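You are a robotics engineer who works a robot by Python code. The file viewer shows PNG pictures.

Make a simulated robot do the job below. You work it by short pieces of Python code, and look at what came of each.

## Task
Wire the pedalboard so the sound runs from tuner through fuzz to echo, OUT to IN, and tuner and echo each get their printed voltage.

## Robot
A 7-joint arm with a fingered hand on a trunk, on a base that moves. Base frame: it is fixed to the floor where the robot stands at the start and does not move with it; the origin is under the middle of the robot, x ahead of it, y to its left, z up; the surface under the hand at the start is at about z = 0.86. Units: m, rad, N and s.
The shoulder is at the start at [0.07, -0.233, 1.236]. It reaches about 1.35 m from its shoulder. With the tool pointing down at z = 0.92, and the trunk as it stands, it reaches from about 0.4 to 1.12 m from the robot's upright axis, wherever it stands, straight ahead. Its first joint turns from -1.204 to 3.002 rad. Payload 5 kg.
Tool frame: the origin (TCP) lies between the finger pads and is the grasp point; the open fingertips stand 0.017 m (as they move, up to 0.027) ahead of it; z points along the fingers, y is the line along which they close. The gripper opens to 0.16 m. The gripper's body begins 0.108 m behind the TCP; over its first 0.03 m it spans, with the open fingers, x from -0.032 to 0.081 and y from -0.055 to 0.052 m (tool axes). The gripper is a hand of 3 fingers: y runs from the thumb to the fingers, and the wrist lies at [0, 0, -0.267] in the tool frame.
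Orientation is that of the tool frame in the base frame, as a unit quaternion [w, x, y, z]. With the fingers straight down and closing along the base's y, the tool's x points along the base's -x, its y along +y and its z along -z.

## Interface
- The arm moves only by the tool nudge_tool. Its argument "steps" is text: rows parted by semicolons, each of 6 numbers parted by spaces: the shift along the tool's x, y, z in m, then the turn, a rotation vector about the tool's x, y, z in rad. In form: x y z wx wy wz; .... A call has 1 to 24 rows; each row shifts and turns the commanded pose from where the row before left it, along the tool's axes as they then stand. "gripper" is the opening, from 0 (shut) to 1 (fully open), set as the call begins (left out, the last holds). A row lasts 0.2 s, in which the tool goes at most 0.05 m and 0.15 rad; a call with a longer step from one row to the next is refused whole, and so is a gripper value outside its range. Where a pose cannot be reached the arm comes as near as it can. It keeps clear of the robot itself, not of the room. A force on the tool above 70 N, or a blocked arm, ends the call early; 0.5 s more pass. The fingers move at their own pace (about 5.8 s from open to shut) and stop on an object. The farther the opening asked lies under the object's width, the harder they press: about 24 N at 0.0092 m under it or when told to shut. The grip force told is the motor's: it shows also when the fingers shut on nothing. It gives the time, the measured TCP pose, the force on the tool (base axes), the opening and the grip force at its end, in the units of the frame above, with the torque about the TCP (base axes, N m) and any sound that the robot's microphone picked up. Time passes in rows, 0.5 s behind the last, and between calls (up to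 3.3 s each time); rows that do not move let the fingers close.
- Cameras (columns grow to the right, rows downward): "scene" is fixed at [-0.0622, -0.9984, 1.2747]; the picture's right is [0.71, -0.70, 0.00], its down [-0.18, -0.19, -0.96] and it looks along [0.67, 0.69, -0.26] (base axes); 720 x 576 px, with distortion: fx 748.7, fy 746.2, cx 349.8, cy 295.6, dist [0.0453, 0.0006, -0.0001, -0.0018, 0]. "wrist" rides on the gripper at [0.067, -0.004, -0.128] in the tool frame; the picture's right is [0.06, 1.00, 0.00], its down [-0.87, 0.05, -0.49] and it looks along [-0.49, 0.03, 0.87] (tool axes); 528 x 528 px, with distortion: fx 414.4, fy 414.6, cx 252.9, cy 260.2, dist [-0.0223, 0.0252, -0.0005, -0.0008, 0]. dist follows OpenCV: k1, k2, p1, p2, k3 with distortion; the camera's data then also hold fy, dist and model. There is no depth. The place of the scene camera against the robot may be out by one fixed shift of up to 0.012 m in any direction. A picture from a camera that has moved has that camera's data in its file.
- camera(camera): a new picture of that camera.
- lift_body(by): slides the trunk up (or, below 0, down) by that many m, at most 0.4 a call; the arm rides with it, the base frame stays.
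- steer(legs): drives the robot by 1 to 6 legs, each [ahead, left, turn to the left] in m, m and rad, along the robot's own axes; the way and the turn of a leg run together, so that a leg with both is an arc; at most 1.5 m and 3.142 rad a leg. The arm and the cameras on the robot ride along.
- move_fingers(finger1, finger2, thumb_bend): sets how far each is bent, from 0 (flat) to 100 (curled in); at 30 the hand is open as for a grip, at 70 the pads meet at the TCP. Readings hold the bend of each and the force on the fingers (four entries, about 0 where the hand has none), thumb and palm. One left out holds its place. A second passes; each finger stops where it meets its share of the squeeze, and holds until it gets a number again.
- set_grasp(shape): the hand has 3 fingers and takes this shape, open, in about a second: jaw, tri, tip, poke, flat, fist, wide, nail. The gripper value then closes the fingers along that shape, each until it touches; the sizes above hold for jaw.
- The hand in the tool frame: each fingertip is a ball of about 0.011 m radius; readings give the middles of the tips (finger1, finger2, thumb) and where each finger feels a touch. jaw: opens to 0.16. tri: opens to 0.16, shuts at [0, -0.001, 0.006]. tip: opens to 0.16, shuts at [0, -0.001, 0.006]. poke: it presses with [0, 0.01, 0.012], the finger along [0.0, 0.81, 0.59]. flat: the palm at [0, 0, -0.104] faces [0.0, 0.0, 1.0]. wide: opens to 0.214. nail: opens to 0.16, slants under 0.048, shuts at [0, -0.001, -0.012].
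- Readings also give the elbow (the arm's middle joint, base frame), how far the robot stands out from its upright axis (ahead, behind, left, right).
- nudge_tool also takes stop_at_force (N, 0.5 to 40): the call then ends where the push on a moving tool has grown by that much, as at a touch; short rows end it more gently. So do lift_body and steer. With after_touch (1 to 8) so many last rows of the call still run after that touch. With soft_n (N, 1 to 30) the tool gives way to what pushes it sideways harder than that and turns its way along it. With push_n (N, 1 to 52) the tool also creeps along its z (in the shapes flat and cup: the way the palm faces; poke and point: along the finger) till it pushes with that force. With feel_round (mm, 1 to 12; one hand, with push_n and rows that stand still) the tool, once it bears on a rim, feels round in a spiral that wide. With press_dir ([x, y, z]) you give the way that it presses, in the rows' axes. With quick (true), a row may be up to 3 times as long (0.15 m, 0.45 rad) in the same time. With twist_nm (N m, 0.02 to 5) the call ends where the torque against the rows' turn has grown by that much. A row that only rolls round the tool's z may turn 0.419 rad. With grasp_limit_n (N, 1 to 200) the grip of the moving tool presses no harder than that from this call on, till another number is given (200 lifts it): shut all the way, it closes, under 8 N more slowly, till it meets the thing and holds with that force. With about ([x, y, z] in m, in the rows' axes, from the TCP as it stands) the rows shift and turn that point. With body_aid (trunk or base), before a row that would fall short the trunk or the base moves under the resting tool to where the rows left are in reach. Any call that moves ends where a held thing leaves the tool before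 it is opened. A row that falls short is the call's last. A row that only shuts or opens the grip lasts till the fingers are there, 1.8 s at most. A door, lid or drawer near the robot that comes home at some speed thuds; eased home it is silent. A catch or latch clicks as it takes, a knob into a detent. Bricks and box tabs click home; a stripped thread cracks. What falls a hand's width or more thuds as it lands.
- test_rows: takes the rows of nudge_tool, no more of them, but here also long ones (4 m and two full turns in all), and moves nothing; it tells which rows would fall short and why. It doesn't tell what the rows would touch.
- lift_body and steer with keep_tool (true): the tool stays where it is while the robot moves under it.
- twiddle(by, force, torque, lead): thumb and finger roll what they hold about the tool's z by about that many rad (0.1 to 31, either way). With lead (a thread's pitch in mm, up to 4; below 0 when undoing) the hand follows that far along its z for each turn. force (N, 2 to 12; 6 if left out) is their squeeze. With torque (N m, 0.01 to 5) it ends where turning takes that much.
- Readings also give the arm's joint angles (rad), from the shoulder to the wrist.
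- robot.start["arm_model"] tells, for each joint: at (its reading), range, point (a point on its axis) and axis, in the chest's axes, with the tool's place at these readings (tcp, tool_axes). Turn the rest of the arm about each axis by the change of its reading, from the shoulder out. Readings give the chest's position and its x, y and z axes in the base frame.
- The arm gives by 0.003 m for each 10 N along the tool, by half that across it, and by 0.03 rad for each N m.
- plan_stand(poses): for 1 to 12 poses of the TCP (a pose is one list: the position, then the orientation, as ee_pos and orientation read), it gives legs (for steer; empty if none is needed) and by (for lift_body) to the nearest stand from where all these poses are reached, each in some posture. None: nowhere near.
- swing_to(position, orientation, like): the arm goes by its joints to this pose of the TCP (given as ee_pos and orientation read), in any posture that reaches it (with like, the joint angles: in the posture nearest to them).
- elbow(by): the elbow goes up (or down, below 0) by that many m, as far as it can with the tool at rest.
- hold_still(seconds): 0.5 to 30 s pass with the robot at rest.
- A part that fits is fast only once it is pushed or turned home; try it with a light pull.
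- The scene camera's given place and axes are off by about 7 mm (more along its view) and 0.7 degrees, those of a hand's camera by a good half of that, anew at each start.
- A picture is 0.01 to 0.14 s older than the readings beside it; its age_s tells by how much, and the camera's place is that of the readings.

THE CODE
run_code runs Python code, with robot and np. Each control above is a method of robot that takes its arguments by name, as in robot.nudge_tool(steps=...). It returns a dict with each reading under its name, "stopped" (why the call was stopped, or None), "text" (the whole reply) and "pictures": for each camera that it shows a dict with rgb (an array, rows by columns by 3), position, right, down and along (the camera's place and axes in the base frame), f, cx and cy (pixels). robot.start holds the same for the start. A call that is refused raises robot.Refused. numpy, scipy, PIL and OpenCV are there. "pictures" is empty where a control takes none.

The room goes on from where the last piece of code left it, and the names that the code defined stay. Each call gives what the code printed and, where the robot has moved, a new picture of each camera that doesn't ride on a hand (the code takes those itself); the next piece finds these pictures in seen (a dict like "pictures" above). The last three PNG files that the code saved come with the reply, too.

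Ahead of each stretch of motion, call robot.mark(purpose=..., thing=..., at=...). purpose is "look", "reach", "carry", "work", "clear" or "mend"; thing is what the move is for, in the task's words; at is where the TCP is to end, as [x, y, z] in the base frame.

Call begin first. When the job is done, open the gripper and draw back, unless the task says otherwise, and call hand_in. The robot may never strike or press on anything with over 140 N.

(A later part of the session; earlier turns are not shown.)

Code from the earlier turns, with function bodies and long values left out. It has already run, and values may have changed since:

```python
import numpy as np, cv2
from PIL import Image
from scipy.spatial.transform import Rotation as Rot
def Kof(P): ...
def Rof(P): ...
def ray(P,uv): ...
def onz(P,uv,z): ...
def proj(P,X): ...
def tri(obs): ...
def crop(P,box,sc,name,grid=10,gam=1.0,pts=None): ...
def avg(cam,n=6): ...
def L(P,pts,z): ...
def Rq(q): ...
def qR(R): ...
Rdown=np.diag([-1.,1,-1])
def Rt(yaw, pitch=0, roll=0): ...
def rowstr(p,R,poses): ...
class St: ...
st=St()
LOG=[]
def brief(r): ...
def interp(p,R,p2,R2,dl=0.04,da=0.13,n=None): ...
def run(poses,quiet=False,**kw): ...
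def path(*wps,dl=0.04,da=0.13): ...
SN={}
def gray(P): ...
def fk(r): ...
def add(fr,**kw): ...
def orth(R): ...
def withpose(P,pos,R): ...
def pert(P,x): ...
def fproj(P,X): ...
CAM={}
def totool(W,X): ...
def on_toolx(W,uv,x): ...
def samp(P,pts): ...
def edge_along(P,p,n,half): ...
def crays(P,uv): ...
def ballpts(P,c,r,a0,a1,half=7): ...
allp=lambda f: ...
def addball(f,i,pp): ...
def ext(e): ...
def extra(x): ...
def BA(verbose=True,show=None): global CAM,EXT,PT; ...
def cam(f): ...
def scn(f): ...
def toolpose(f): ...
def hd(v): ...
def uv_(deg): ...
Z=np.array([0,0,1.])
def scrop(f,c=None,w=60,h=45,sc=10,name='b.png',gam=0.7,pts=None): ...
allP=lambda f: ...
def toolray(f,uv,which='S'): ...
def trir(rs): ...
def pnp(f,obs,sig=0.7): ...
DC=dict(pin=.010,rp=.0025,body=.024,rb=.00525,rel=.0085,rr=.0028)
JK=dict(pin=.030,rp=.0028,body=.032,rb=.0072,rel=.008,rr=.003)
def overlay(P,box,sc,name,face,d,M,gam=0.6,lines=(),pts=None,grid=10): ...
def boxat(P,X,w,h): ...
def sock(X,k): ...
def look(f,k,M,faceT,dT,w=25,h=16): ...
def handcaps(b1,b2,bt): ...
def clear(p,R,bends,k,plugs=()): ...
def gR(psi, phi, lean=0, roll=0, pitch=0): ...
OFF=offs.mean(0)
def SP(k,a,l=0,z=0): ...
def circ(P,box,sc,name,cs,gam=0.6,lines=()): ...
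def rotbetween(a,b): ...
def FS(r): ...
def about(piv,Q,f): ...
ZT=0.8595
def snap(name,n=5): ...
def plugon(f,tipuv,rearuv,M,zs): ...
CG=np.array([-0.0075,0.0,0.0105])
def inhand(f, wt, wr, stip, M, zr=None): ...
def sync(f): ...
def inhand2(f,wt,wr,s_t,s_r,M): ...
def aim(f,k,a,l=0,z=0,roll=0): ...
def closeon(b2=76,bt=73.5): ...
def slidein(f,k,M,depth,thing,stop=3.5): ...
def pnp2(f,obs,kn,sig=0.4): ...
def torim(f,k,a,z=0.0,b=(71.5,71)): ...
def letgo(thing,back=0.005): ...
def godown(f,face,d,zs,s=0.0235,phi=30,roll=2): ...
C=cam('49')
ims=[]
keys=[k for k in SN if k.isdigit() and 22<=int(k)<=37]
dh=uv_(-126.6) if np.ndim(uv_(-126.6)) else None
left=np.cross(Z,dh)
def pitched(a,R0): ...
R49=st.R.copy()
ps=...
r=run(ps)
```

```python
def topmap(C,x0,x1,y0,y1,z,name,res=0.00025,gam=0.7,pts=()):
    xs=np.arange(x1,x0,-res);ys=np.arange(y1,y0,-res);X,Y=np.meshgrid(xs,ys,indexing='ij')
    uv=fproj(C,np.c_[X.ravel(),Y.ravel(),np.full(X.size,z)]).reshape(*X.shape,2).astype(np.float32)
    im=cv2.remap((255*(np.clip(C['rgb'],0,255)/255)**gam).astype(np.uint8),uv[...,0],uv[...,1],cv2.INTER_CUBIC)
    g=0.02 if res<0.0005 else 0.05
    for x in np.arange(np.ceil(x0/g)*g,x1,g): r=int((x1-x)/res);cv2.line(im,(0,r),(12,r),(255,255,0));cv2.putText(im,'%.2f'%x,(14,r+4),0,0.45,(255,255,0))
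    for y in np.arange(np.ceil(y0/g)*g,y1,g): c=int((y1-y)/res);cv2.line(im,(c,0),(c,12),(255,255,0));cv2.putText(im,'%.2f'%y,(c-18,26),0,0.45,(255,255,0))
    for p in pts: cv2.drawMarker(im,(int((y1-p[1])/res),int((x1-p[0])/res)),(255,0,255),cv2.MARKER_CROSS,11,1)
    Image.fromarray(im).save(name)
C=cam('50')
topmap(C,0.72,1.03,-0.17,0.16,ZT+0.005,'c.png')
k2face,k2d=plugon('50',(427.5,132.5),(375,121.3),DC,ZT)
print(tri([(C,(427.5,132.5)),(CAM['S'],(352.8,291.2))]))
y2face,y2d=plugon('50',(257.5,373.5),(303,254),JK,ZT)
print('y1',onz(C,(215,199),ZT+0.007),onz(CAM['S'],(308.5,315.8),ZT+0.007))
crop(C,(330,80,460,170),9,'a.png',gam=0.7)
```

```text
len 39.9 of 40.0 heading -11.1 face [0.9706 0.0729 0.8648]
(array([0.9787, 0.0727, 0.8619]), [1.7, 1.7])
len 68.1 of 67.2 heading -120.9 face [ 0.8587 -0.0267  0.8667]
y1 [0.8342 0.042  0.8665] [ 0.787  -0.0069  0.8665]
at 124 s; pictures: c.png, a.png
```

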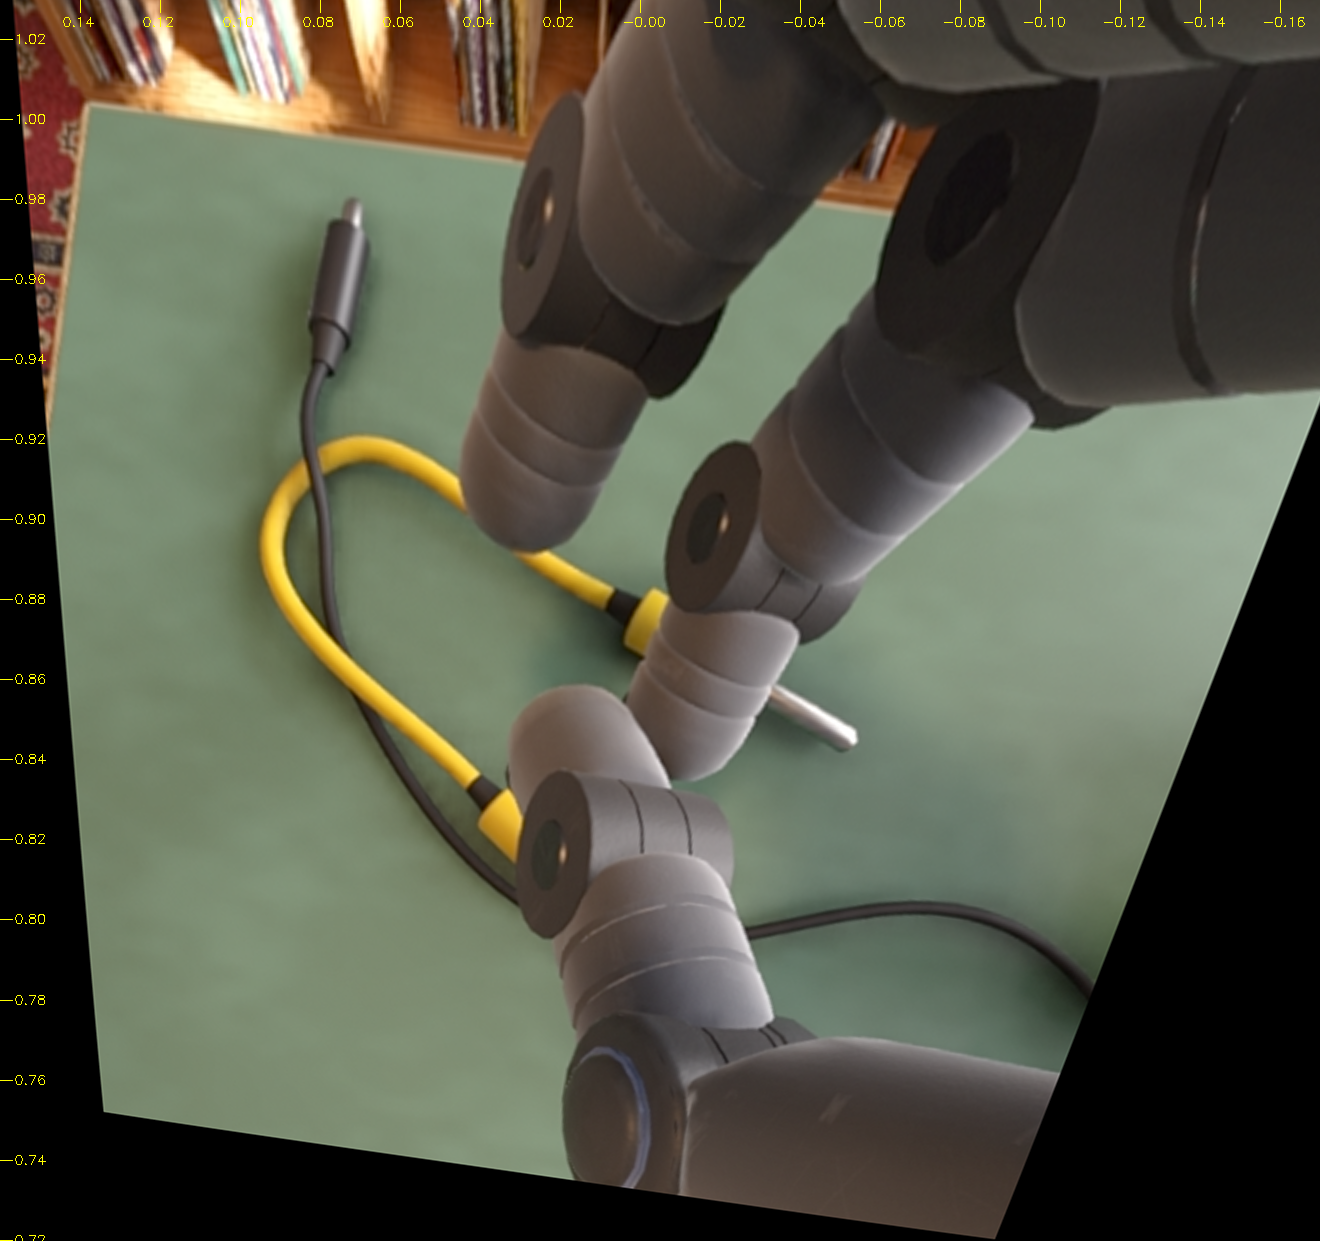

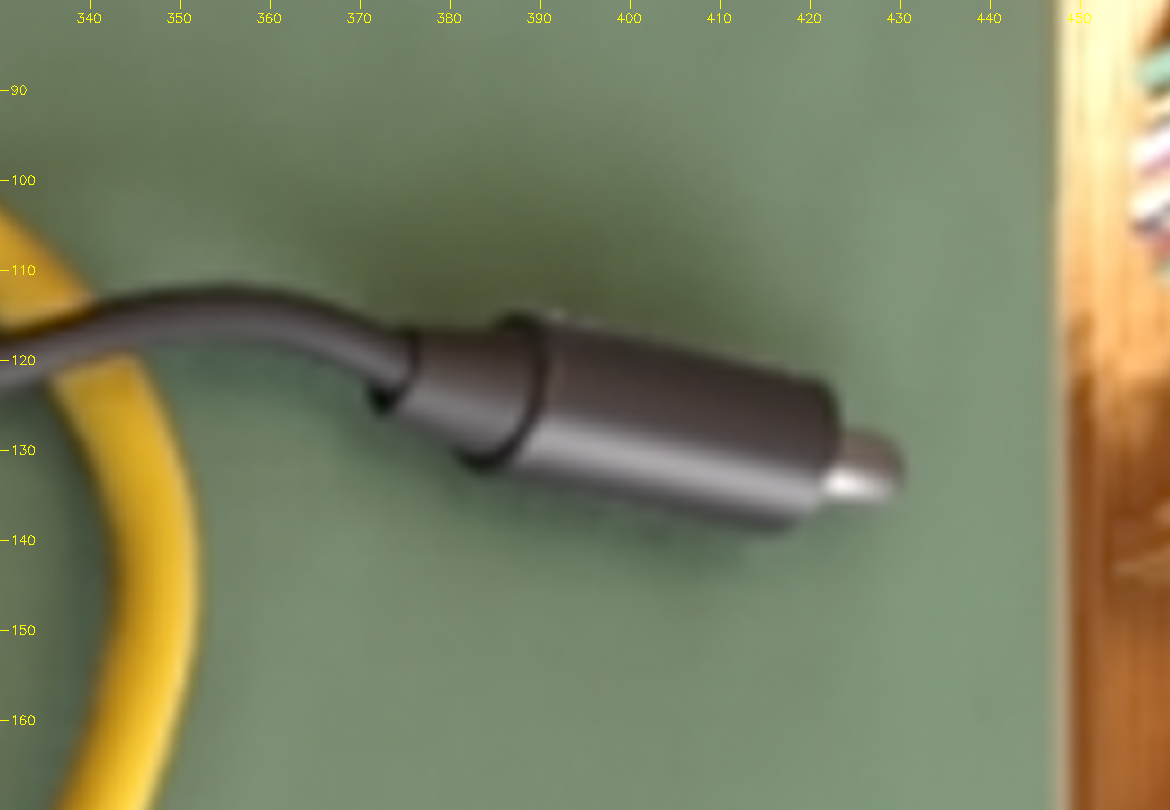

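```python
for k in list(SN)[:12]+['27','28','29','30','31','32','48','49']:
    W=SN[k][0]
    if 'tp' in W:
        e=Rot.from_matrix(W['tR']@Rdown).as_euler('ZYX',degrees=True);print(k,W['tp'],np.round(e,1),np.round(W['tips']*1000,1).tolist() if 'tips' in W else '')
for r in LOG[:14]:
    print(r['time_s'],r['ee_pos'],r['wrist_force'],r['finger forces'],r.get('touch'),r['bend'])
for r in LOG[14:]:
    if r.get('touch') and r['gripper_force']>5: print(r['time_s'],r['ee_pos'],r['finger forces'],r.get('touch'),r['bend'])
```

```text
0 [ 0.6652 -0.1971  1.2041] [0.  0.1 0.1] [[15.4, 89.6, 7.8], [-15.3, 89.8, 7.0], [-0.8, -91.7, 5.6]]
1 [ 0.7706 -0.0887  1.0507] [-60.1   0.1   0.1] [[14.5, 24.8, -11.2], [-15.1, 23.6, -12.3], [-0.7, -31.0, -12.8]]
2 [ 0.7696 -0.087   1.0517] [-60.    0.1  -0.1] [[14.3, 39.9, 6.0], [-15.4, 29.9, 6.2], [0.5, -32.3, 3.9]]
3 [ 0.8229 -0.0593  0.9083] [-61.1  -0.1   0.1] [[14.9, 22.1, 7.3], [-15.0, 21.7, 6.3], [0.1, -22.3, 4.5]]
4 [ 0.8191 -0.0589  0.8786] [-61.1  -0.1   0.1] [[15.4, 18.7, 6.2], [-15.0, 21.7, 6.3], [0.1, -22.3, 4.5]]
5 [ 0.8185 -0.0577  0.8798] [-60.9  -0.1   0.3] [[15.1, 17.3, 6.5], [-15.0, 7.0, 4.5], [1.0, -8.8, 2.2]]
6 [ 0.8188 -0.0598  0.8938] [-60.9  -0.1   0.2] [[15.1, 17.3, 6.5], [-15.0, 7.0, 4.5], [1.0, -8.8, 2.2]]
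7 [ 0.7282 -0.1286  0.9749] [-14.9   0.3   0.2] [[15.1, 17.3, 6.5], [-15.0, 7.0, 4.5], [1.0, -8.8, 2.2]]
8 [ 0.687  -0.2242  0.9088] [24.5  0.2 -0.2] [[15.1, 17.3, 6.5], [-15.0, 7.0, 4.5], [1.0, -8.8, 2.2]]
9 [ 0.7059 -0.2263  0.9088] [24.5  0.2 -0.2] [[15.1, 17.3, 6.5], [-15.0, 7.0, 4.5], [1.0, -8.8, 2.2]]
10 [ 0.7094 -0.2299  0.9094] [24.5  0.2 -0.2] [[15.1, 17.3, 6.5], [-14.8, 4.9, 1.9], [0.3, -7.1, 3.1]]
11 [ 0.7066 -0.2275  0.9134] [24.1  0.  -0.6] [[15.2, 25.2, 6.0], [-14.8, 20.1, 6.2], [-0.3, -25.4, 4.4]]
27 [ 0.7303 -0.0047  0.8807] [-69.3  -1.9   3.5] [[14.8, 26.0, 7.0], [-14.8, 18.9, 6.1], [0.1, -19.8, 5.8]]
28 [ 0.7293 -0.0038  0.8802] [-69.3  -1.9   3.4] [[14.8, 26.0, 7.0], [-14.7, 9.8, 3.9], [-0.2, -10.5, 5.5]]
29 [ 0.7253 -0.011   0.923 ] [-69.3  -1.9   3.5] [[14.8, 26.0, 7.0], [-15.0, 10.8, 4.1], [-0.6, -9.9, 4.9]]
30 [ 0.6116 -0.2709  0.9757] [21.4 -2.2  3.6] [[14.8, 26.0, 7.0], [-15.0, 10.8, 4.1], [-0.6, -9.9, 4.9]]
31 [ 0.5981 -0.3221  0.9865] [21.6 -2.4  3.3] [[14.8, 26.0, 7.0], [-15.0, 10.8, 4.1], [-0.6, -9.9, 4.9]]
32 [ 0.6622 -0.2609  0.9087] [21.7 -1.3  4.2] [[14.8, 26.0, 7.0], [-15.0, 10.8, 4.1], [-0.6, -9.9, 4.9]]
48 [0.8362 0.021  0.8793] [-95.4  -1.    1.7] [[15.1, 26.8, 5.8], [-14.9, 8.1, 1.9], [-0.6, -14.9, 5.3]]
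49 [0.8558 0.0205 0.9233] [-95.4  -1.    1.7] [[15.1, 26.8, 5.8], [-14.9, 8.1, 1.9], [-0.6, -14.9, 5.3]]
3.2 [0.7706, -0.0887, 1.0507] [0.2, 0.0, 0.1] [0.0, 0.1, 0.0, 0.1, 0.1, 0.0] None [68.0, 68.0, 50.0]
6.8 [0.8234, -0.0586, 0.9069] [-0.3, -0.2, -0.3] [0.0, 0.0, 0.1, 0.0, 0.0, 0.0] None [55.0, 60.0, 60.0]
11.0 [0.8191, -0.0589, 0.8786] [-0.3, -1.0, 2.6] [0.0, 0.0, 0.0, 0.0, 1.9, 0.0] [None, None, [0.001, -0.0239, 0.0188]] [66.0, 65.0, 66.0]
13.4 [0.8188, -0.0598, 0.8938] [-0.5, -0.3, -0.3] [0.1, 9.1, 0.1, 0.0, 8.5, 0.0] [None, [-0.0087, 0.0023, 0.0154], [-0.0042, -0.0033, 0.0102]] [66.0, 72.0, 71.0]
15.5 [0.7282, -0.1286, 0.9749] [0.3, 0.5, 0.5] [0.1, 9.1, 0.0, 0.0, 8.5, 0.1] [None, [-0.0086, 0.0023, 0.0153], [-0.0041, -0.0036, 0.01]] [66.0, 72.0, 71.0]
17.7 [0.687, -0.2242, 0.9088] [0.0, -0.5, 0.4] [0.0, 9.0, 0.0, 0.1, 8.5, 0.1] [None, [-0.0093, 0.0036, 0.0154], [-0.0047, -0.0029, 0.0098]] [66.0, 72.0, 71.0]
20.8 [0.7059, -0.2263, 0.9088] [-0.5, -0.3, 0.2] [0.0, 10.3, 0.1, 0.0, 9.9, 0.0] [None, [-0.009, 0.0036, 0.0152], [-0.0035, -0.0043, 0.0094]] [66.0, 72.0, 71.0]
22.1 [0.7094, -0.2299, 0.9094] [-0.6, 0.2, 2.3] [0.0, 3.8, 0.0, 0.0, 0.0, 0.1] [None, [-0.009, -0.0005, 0.008], None] [66.0, 73.0, 72.0]
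22.9 [0.7114, -0.2297, 0.9106] [-0.4, -0.2, 1.1] [0.0, 0.0, 0.1, 0.0, 0.1, 0.0] None [66.0, 72.0, 72.0]
25.9 [0.7063, -0.228, 0.9008] [0.5, -0.9, -0.3] [0.0, 0.0, 0.1, 0.0, 0.1, 0.0] None [62.0, 65.0, 65.0]
29.2 [0.7104, -0.2325, 0.9062] [-6.0, 1.6, 0.7] [0.0, 10.0, 0.0, 0.0, 10.6, 0.1] [None, [-0.0102, 0.0047, 0.0127], [-0.0052, -0.0022, 0.0122]] [62.0, 71.0, 74.0]
30.8 [0.7139, -0.2301, 0.9066] [-6.4, 0.5, 0.0] [0.0, 10.3, 0.1, 0.0, 12.0, 0.0] [None, [-0.0105, 0.0045, 0.0132], [-0.0061, -0.002, 0.0121]] [62.0, 71.0, 74.0]
33.7 [0.7164, -0.235, 0.9066] [-10.8, -2.0, 1.5] [0.1, 17.7, 0.0, 0.0, 19.5, 0.1] [None, [-0.0112, 0.0091, 0.0105], [-0.0064, 0.0002, 0.0126]] [62.0, 69.0, 75.0]
35.2 [0.7177, -0.2374, 0.9073] [-8.4, 2.4, 2.3] [0.1, 17.6, 0.0, 0.0, 19.7, 0.0] [None, [-0.0116, 0.0096, 0.0105], [-0.0074, 0.0011, 0.013]] [61.0, 68.0, 75.0]
36.5 [0.7196, -0.2357, 0.9092] [0.0, 11.0, 0.0, 0.0, 0.1, 0.1] [None, [-0.0099, 0.0073, 0.0089], None] [62.0, 71.0, 78.0]
57.9 [0.7293, -0.0038, 0.8802] [0.0, 10.3, 0.0, 0.0, 13.5, 0.0] [None, [-0.0096, 0.0068, 0.0138], [-0.0035, -0.0041, 0.0096]] [62.0, 71.0, 70.0]
60.2 [0.7253, -0.011, 0.923] [0.1, 10.8, 0.0, 0.1, 10.2, 0.0] [None, [-0.0096, 0.0076, 0.0156], [-0.0041, -0.0033, 0.0098]] [62.0, 70.0, 70.0]
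64.1 [0.6116, -0.2709, 0.9757] [0.0, 10.9, 0.0, 0.0, 10.4, 0.0] [None, [-0.0091, 0.0065, 0.0151], [-0.0039, -0.0036, 0.0099]] [62.0, 70.0, 70.0]
66.2 [0.5981, -0.3221, 0.9865] [0.0, 10.9, 0.0, 0.1, 10.2, 0.0] [None, [-0.0083, 0.0062, 0.0149], [-0.0045, -0.0039, 0.0105]] [62.0, 70.0, 70.0]
68.7 [0.6622, -0.2609, 0.9087] [0.0, 10.7, 0.0, 0.0, 10.3, 0.0] [None, [-0.0097, 0.007, 0.0152], [-0.0034, -0.0041, 0.0093]] [62.0, 70.0, 70.0]
72.1 [0.6853, -0.266, 0.9092] [0.0, 11.6, 0.0, 0.0, 11.4, 0.0] [None, [-0.0083, 0.0072, 0.0151], [-0.0043, -0.0028, 0.0105]] [62.0, 70.0, 70.0]
74.9 [0.6927, -0.2713, 0.9081] [0.1, 10.5, 0.0, 0.0, 9.3, 0.0] [None, [-0.0089, 0.0075, 0.0153], [-0.0073, -0.0054, 0.015]] [62.0, 70.0, 71.0]
75.4 [0.6926, -0.2696, 0.9079] [0.0, 10.6, 0.0, 0.1, 12.6, 0.1] [None, [-0.0098, 0.0073, 0.0159], [-0.0064, -0.0076, 0.0144]] [62.0, 71.0, 70.0]
81.4 [0.6743, -0.2657, 0.8988] [0.0, 6.9, 0.1, 0.0, 6.6, 0.0] [None, [-0.0169, 0.0039, 0.005], [-0.0086, -0.0068, 0.005]] [62.0, 70.0, 71.0]
83.1 [0.685, -0.2679, 0.9003] [0.0, 9.0, 0.1, 0.1, 10.5, 0.0] [None, [-0.0165, 0.0073, 0.0083], [-0.0081, -0.0041, 0.0043]] [61.0, 67.0, 72.0]
84.3 [0.6921, -0.2688, 0.9002] [0.1, 7.3, 0.0, 0.0, 3.6, 0.0] [None, [-0.0111, 0.0059, 0.0069], [-0.0051, -0.0069, 0.0058]] [62.0, 68.0, 69.0]
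85.1 [0.6908, -0.2679, 0.9008] [0.0, 7.7, 0.0, 0.0, 4.7, 0.0] [None, [-0.0103, 0.0052, 0.0065], [-0.0046, -0.0063, 0.0057]] [62.0, 68.0, 69.0]
96.0 [0.6484, -0.3233, 0.9066] [0.0, 11.0, 0.0, 0.0, 11.1, 0.0] [None, [-0.0086, 0.0076, 0.0151], [-0.0045, -0.0042, 0.0112]] [62.0, 70.0, 70.0]
99.7 [0.6713, -0.3297, 0.9101] [0.0, 12.4, 0.0, 0.0, 12.2, 0.0] [None, [-0.0093, 0.008, 0.015], [-0.0044, -0.0044, 0.0113]] [62.0, 70.0, 70.0]
106.0 [0.6681, -0.3286, 0.9006] [0.1, 11.1, 0.0, 0.0, 8.2, 0.0] [None, [-0.0159, 0.004, 0.0059], [-0.0098, -0.0072, 0.0053]] [62.0, 69.0, 71.0]
107.1 [0.672, -0.3288, 0.9013] [0.0, 8.0, 0.1, 0.0, 5.8, 0.0] [None, [-0.0159, 0.002, 0.0056], [-0.0091, -0.0093, 0.0063]] [62.0, 70.0, 70.0]
121.7 [0.8558, 0.0205, 0.9233] [0.0, 8.5, 0.0, 0.0, 8.2, 0.1] [None, [-0.0093, 0.0042, 0.0144], [-0.0053, -0.0093, 0.0102]] [62.0, 72.0, 69.0]
at 124 s; pictures: none, as the robot has not moved
```

```python
R=gR(hd(k2d),28,0,1);p=k2face-0.016*k2d-R@CG;p[2]=ZT+0.0195+0.028;p=p+OFF
robot.mark(purpose='mend',thing='long power lead',at=(p-0.03*Z).tolist())
r=robot.move_fingers(finger2=66,thumb_bend=66);st.last=r
pm=0.5*(st.p+p);pm[2]=0.94
from scipy.spatial.transform import Slerp
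def slerp(R0,R1,t): return Slerp([0,1],Rot.from_matrix([R0,R1]))(t).as_matrix()
ps=path((pm,slerp(st.R,R,0.55)),(p,R),da=0.14)
print(len(ps),robot.test_rows(steps=rowstr(st.p,st.R,ps))['text'][:200])
r=run(ps)
snap('51')
crop(SN['51'][0],(0,0,528,528),2,'b.png',grid=50,gam=0.7)
overlay(cam('51'),(170,150,330,300),7,'a.png',k2face,k2d,DC)
```

```text
15 every row is in reach
fingertips at the last pose, as now bent (base frame): [[0.926, 0.094, 0.903], [0.957, 0.094, 0.903], [0.953, 0.053, 0.903]]
t 128.3 p [0.9463, 0.0726, 0.9099] ypr [17.02  0.38  0.99] F [-0.5, 0.0, -0.6] T [-0.02, 0.0, -0.02] gap 0.0342 gf 0.0 stop None
   tips [[0.0151, 0.0268, 0.0058], [-0.015, 0.0183, 0.0057], [0.0005, -0.0196, 0.0058]] ff [0.0, 0.0, 0.1, 0.0, 0.0, 0.0] q [1.904, -0.01, -2.234, 1.1, -1.086, 0.593, 0.853]
    joints allow a turn about the tool's z of : [2.269, -4.014]
frames used 4
at 128 s; pictures: scene, b.png, a.png
```

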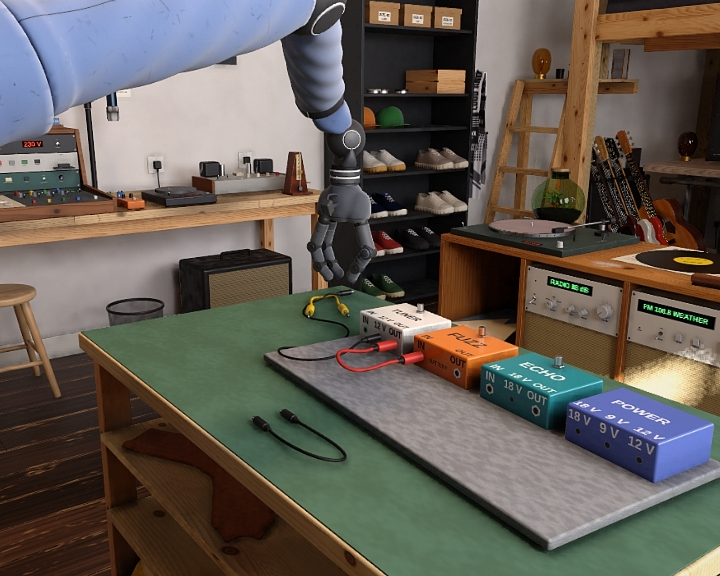

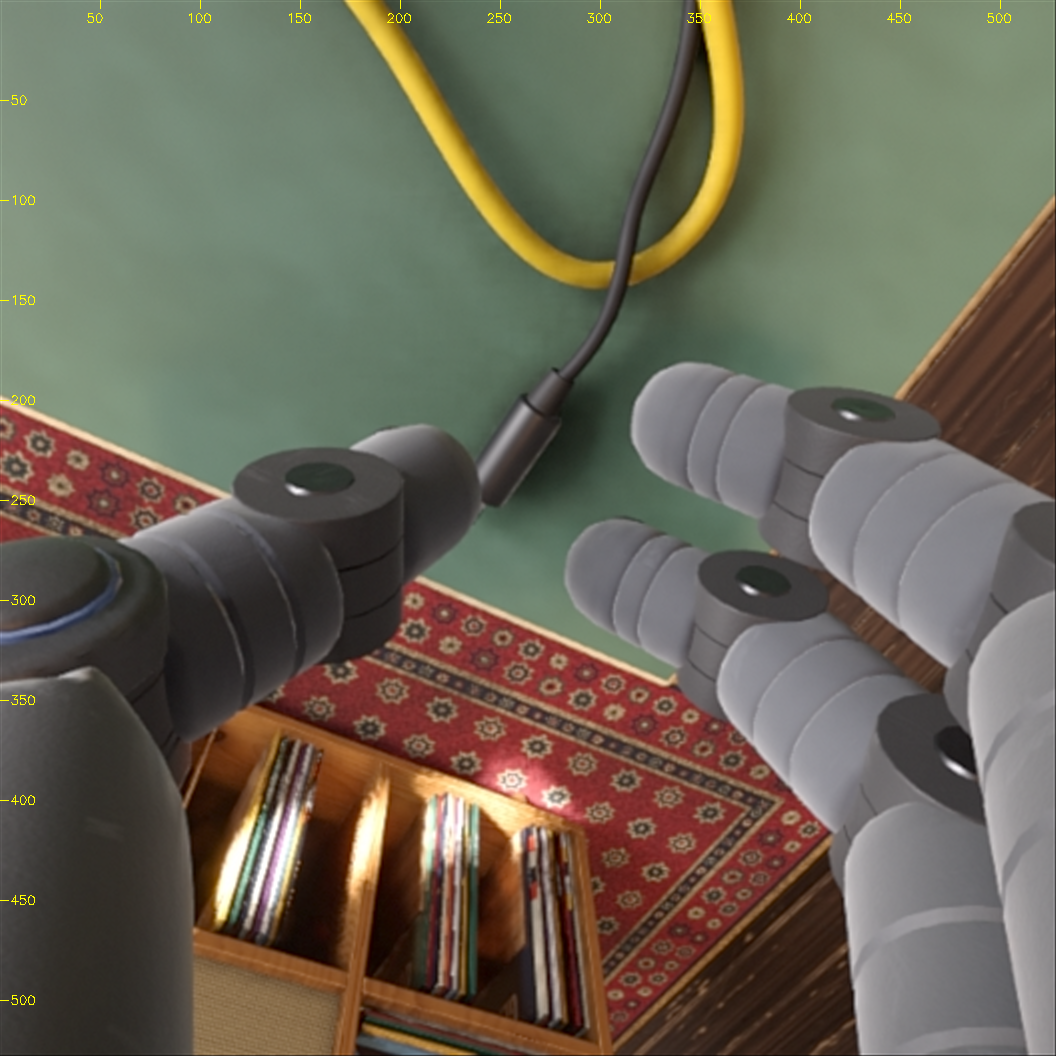

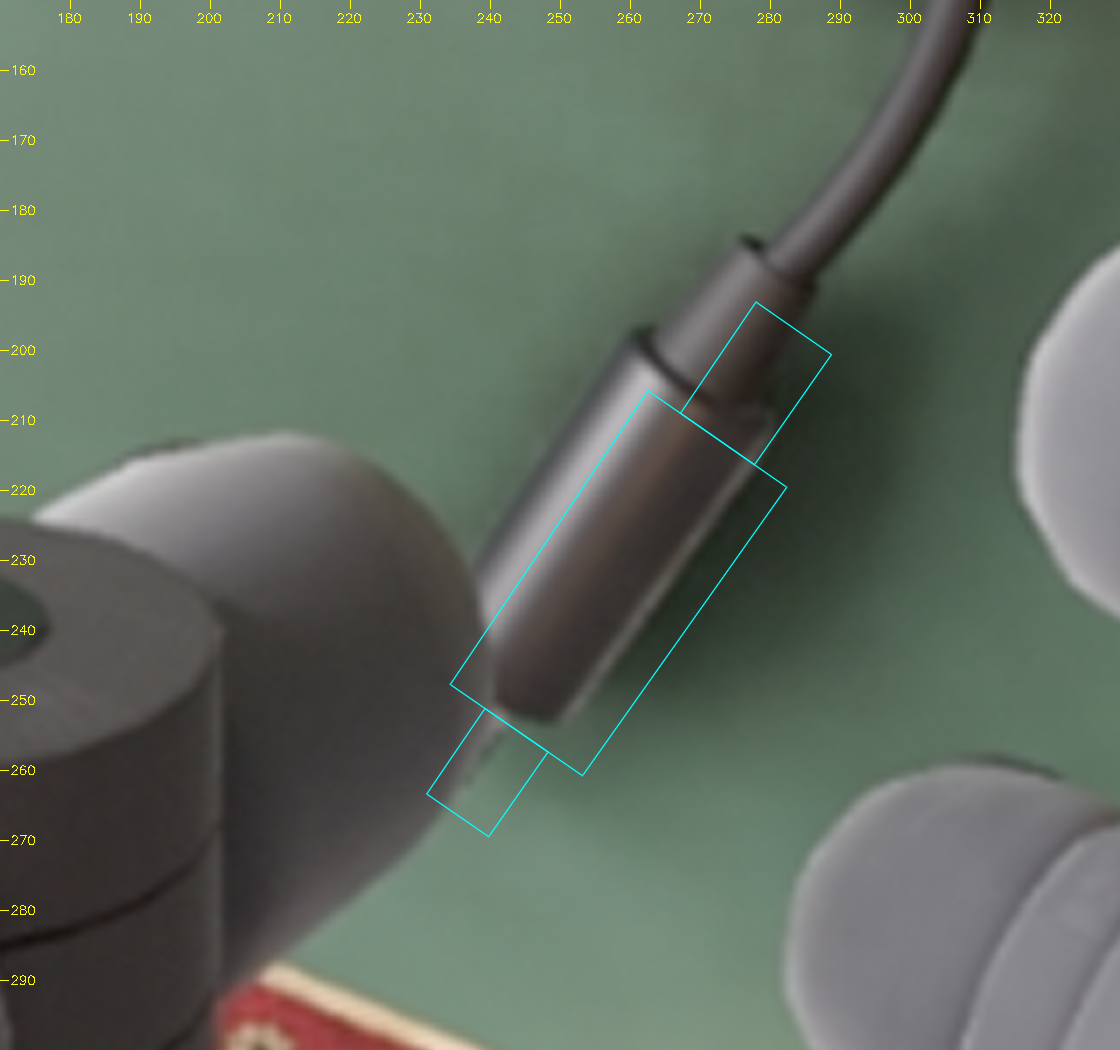

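```python
k2face,k2d=plugon('51',(233.6,257.3),(281.3,187.9),DC,ZT)
r=godown('51',k2face,k2d,ZT,s=0.016,phi=28,roll=1)
snap('52')
overlay(cam('52'),(190,190,350,340),7,'a.png',k2face,k2d,DC,pts=fproj(cam('52'),toolpose('52')[0]+toolpose('52')[1]@np.array([-0.0075,0,0.0135])))
```

```text
len 39.1 of 40.0 heading -11.4 face [0.9668 0.0705 0.8648]
t 131.3 p [0.9445, 0.0716, 0.8786] ypr [16.43  0.92  0.79] F [0.6, 0.4, 1.0] T [-0.04, 0.0, 0.0] gap 0.0345 gf 0.7 stop stopped in row 11: the force on the tool changed by as much as was asked; the commanded pose now lies on the row's line, as far along as the tool got
   tips [[0.0151, 0.0268, 0.0058], [-0.015, 0.0183, 0.0057], [0.0005, -0.0196, 0.0058]] ff [0.0, 0.0, 0.1, 0.1, 1.2, 0.0] q [1.871, 0.0, -2.225, 1.115, -1.066, 0.539, 0.878]
    touch : [None, None, [0.0064, -0.023, 0.0184]]
    joints allow a turn about the tool's z of : [2.269, -4.014]
    stopped in row 11 : the force on the tool changed by as much as was asked; the commanded pose now lies on the row's line, as far along as the tool got
at 131 s; pictures: scene, a.png
```

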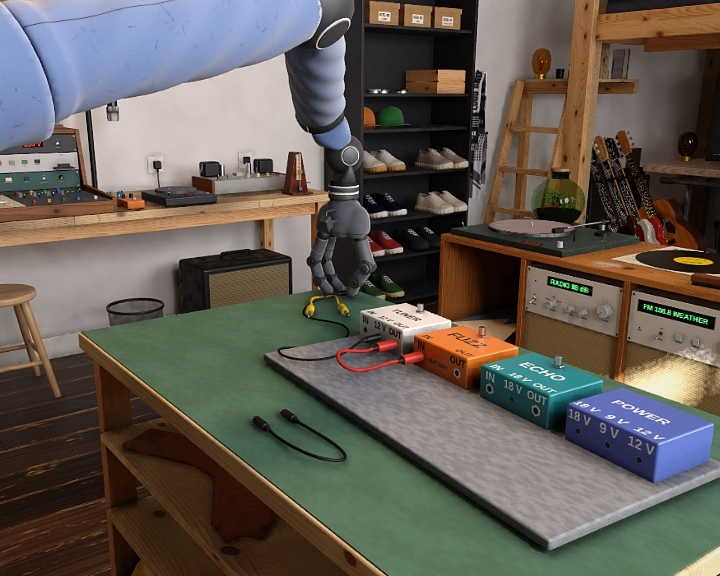

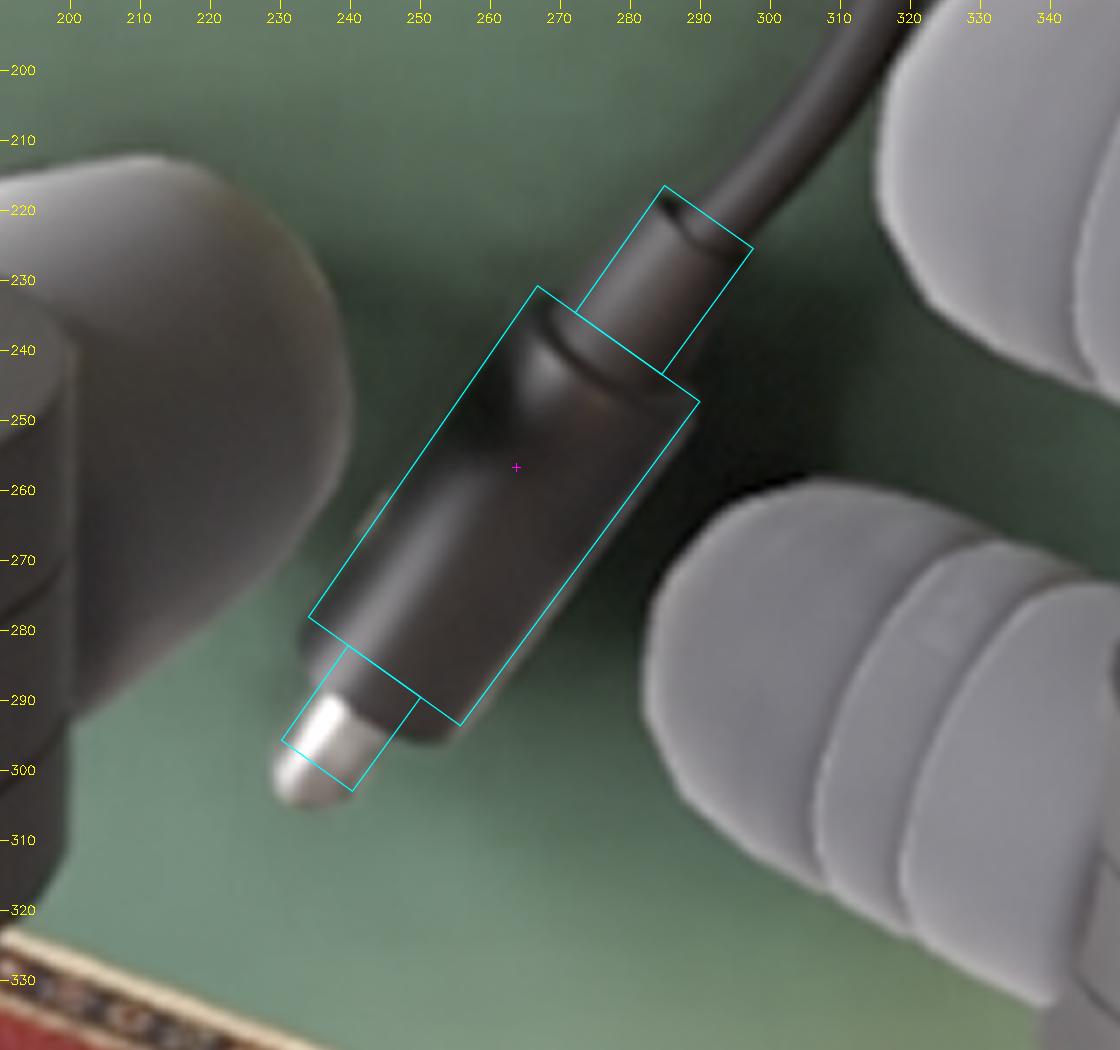

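```python
r=closeon(73.5,73)
print(r.get('touch'))
snap('53')
crop(SN['53'][0],(190,190,350,340),7,'a.png',gam=0.6)
```

```text
[-2.0, -0.8, 4.8]
t 133.1 p [0.9453, 0.0704, 0.8799] ypr [16.43  0.84  1.04] F [0.5, -0.1, 5.4] T [0.12, 0.12, -0.01] gap 0.0204 gf 11.9 stop None
   tips [[0.0151, 0.0255, 0.0069], [-0.0146, 0.0082, 0.004], [0.0, -0.006, 0.0018]] ff [5.2, 9.9, 0.1, 0.0, 8.9, 0.0] q [1.869, 0.0, -2.225, 1.11, -1.066, 0.545, 0.873]
    mean force : [-0.16, -0.28, 3.78]
    touch : [[0.0212, 0.0249, 0.0193], [-0.0083, 0.0037, 0.0138], [-0.0039, -0.0011, 0.0084]]
[[0.0212, 0.0249, 0.0193], [-0.0083, 0.0037, 0.0138], [-0.0039, -0.0011, 0.0084]]
frames used 2
at 134 s; pictures: scene, a.png
```

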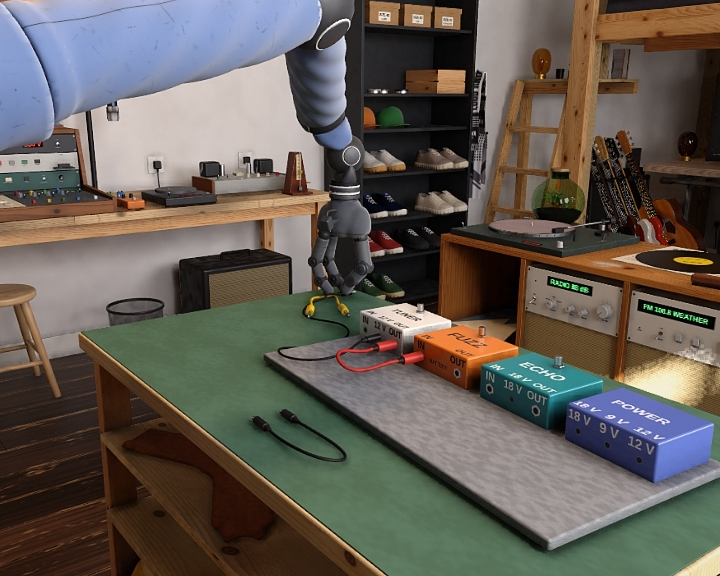

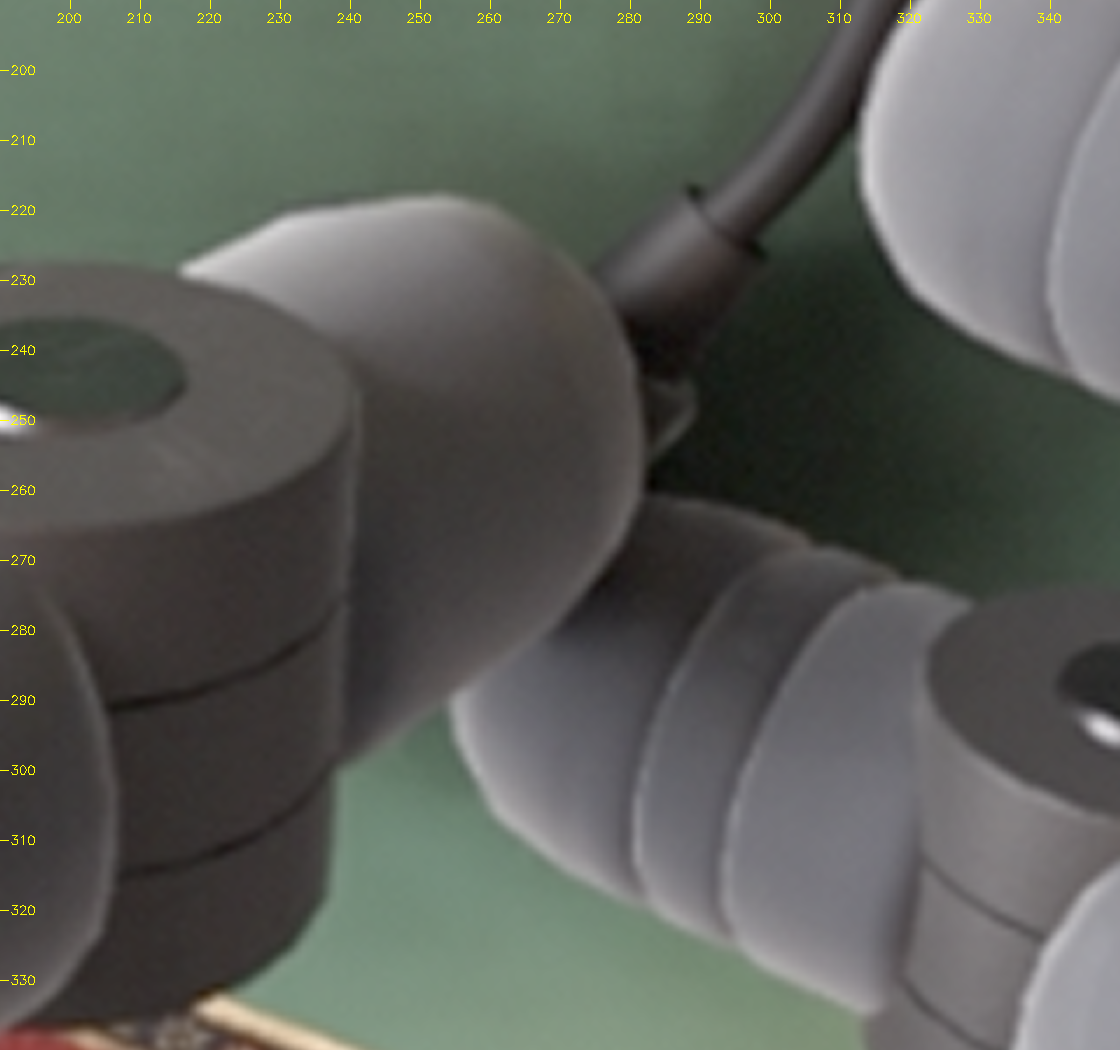

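```python
robot.mark(purpose='mend',thing='long power lead',at=[0.822,-0.085,0.88])
p0=st.p.copy();zc=0.906
Rk=lambda yaw:gR(yaw-28,28,0,1)
ps=path((p0+0.012*Z,None,0.004),(np.array([0.94,0.06,zc]),Rk(5),0.008),(np.array([0.912,0.028,zc]),Rk(-32),0.012),(np.array([0.86,-0.005,zc]),Rk(-68),0.013),(np.array([0.822,-0.05,0.9]),Rk(-76),0.014),da=0.135)
print(len(ps));r=run(ps)
snap('54')
crop(SN['54'][0],(0,0,528,528),2,'a.png',grid=50,gam=0.7)
scrop('54',c=np.array([0.83,0.0,0.87]),w=60,h=45,sc=11)
topmap(cam('54'),0.72,0.96,-0.2,0.1,ZT+0.005,'c.png')
```

```text
22
t 138.4 p [0.8228, -0.0512, 0.9014] ypr [-75.87   0.38   0.44] F [0.4, 0.2, 0.1] T [0.01, -0.01, -0.04] gap 0.0216 gf 8.4 stop None
   tips [[0.0148, 0.0272, 0.0053], [-0.0149, 0.0073, 0.0033], [-0.0005, -0.0068, 0.0033]] ff [0.0, 7.6, 0.1, 0.0, 8.4, 0.2] q [1.888, 0.346, -2.012, 1.606, -1.234, 0.272, 2.567]
    touch : [None, [-0.0096, 0.0022, 0.0136], [-0.006, -0.0047, 0.0131]]
    joints allow a turn about the tool's z of : [0.524, -5.76]
frames used 3
at 138 s; pictures: scene, a.png, b.png, c.png
```

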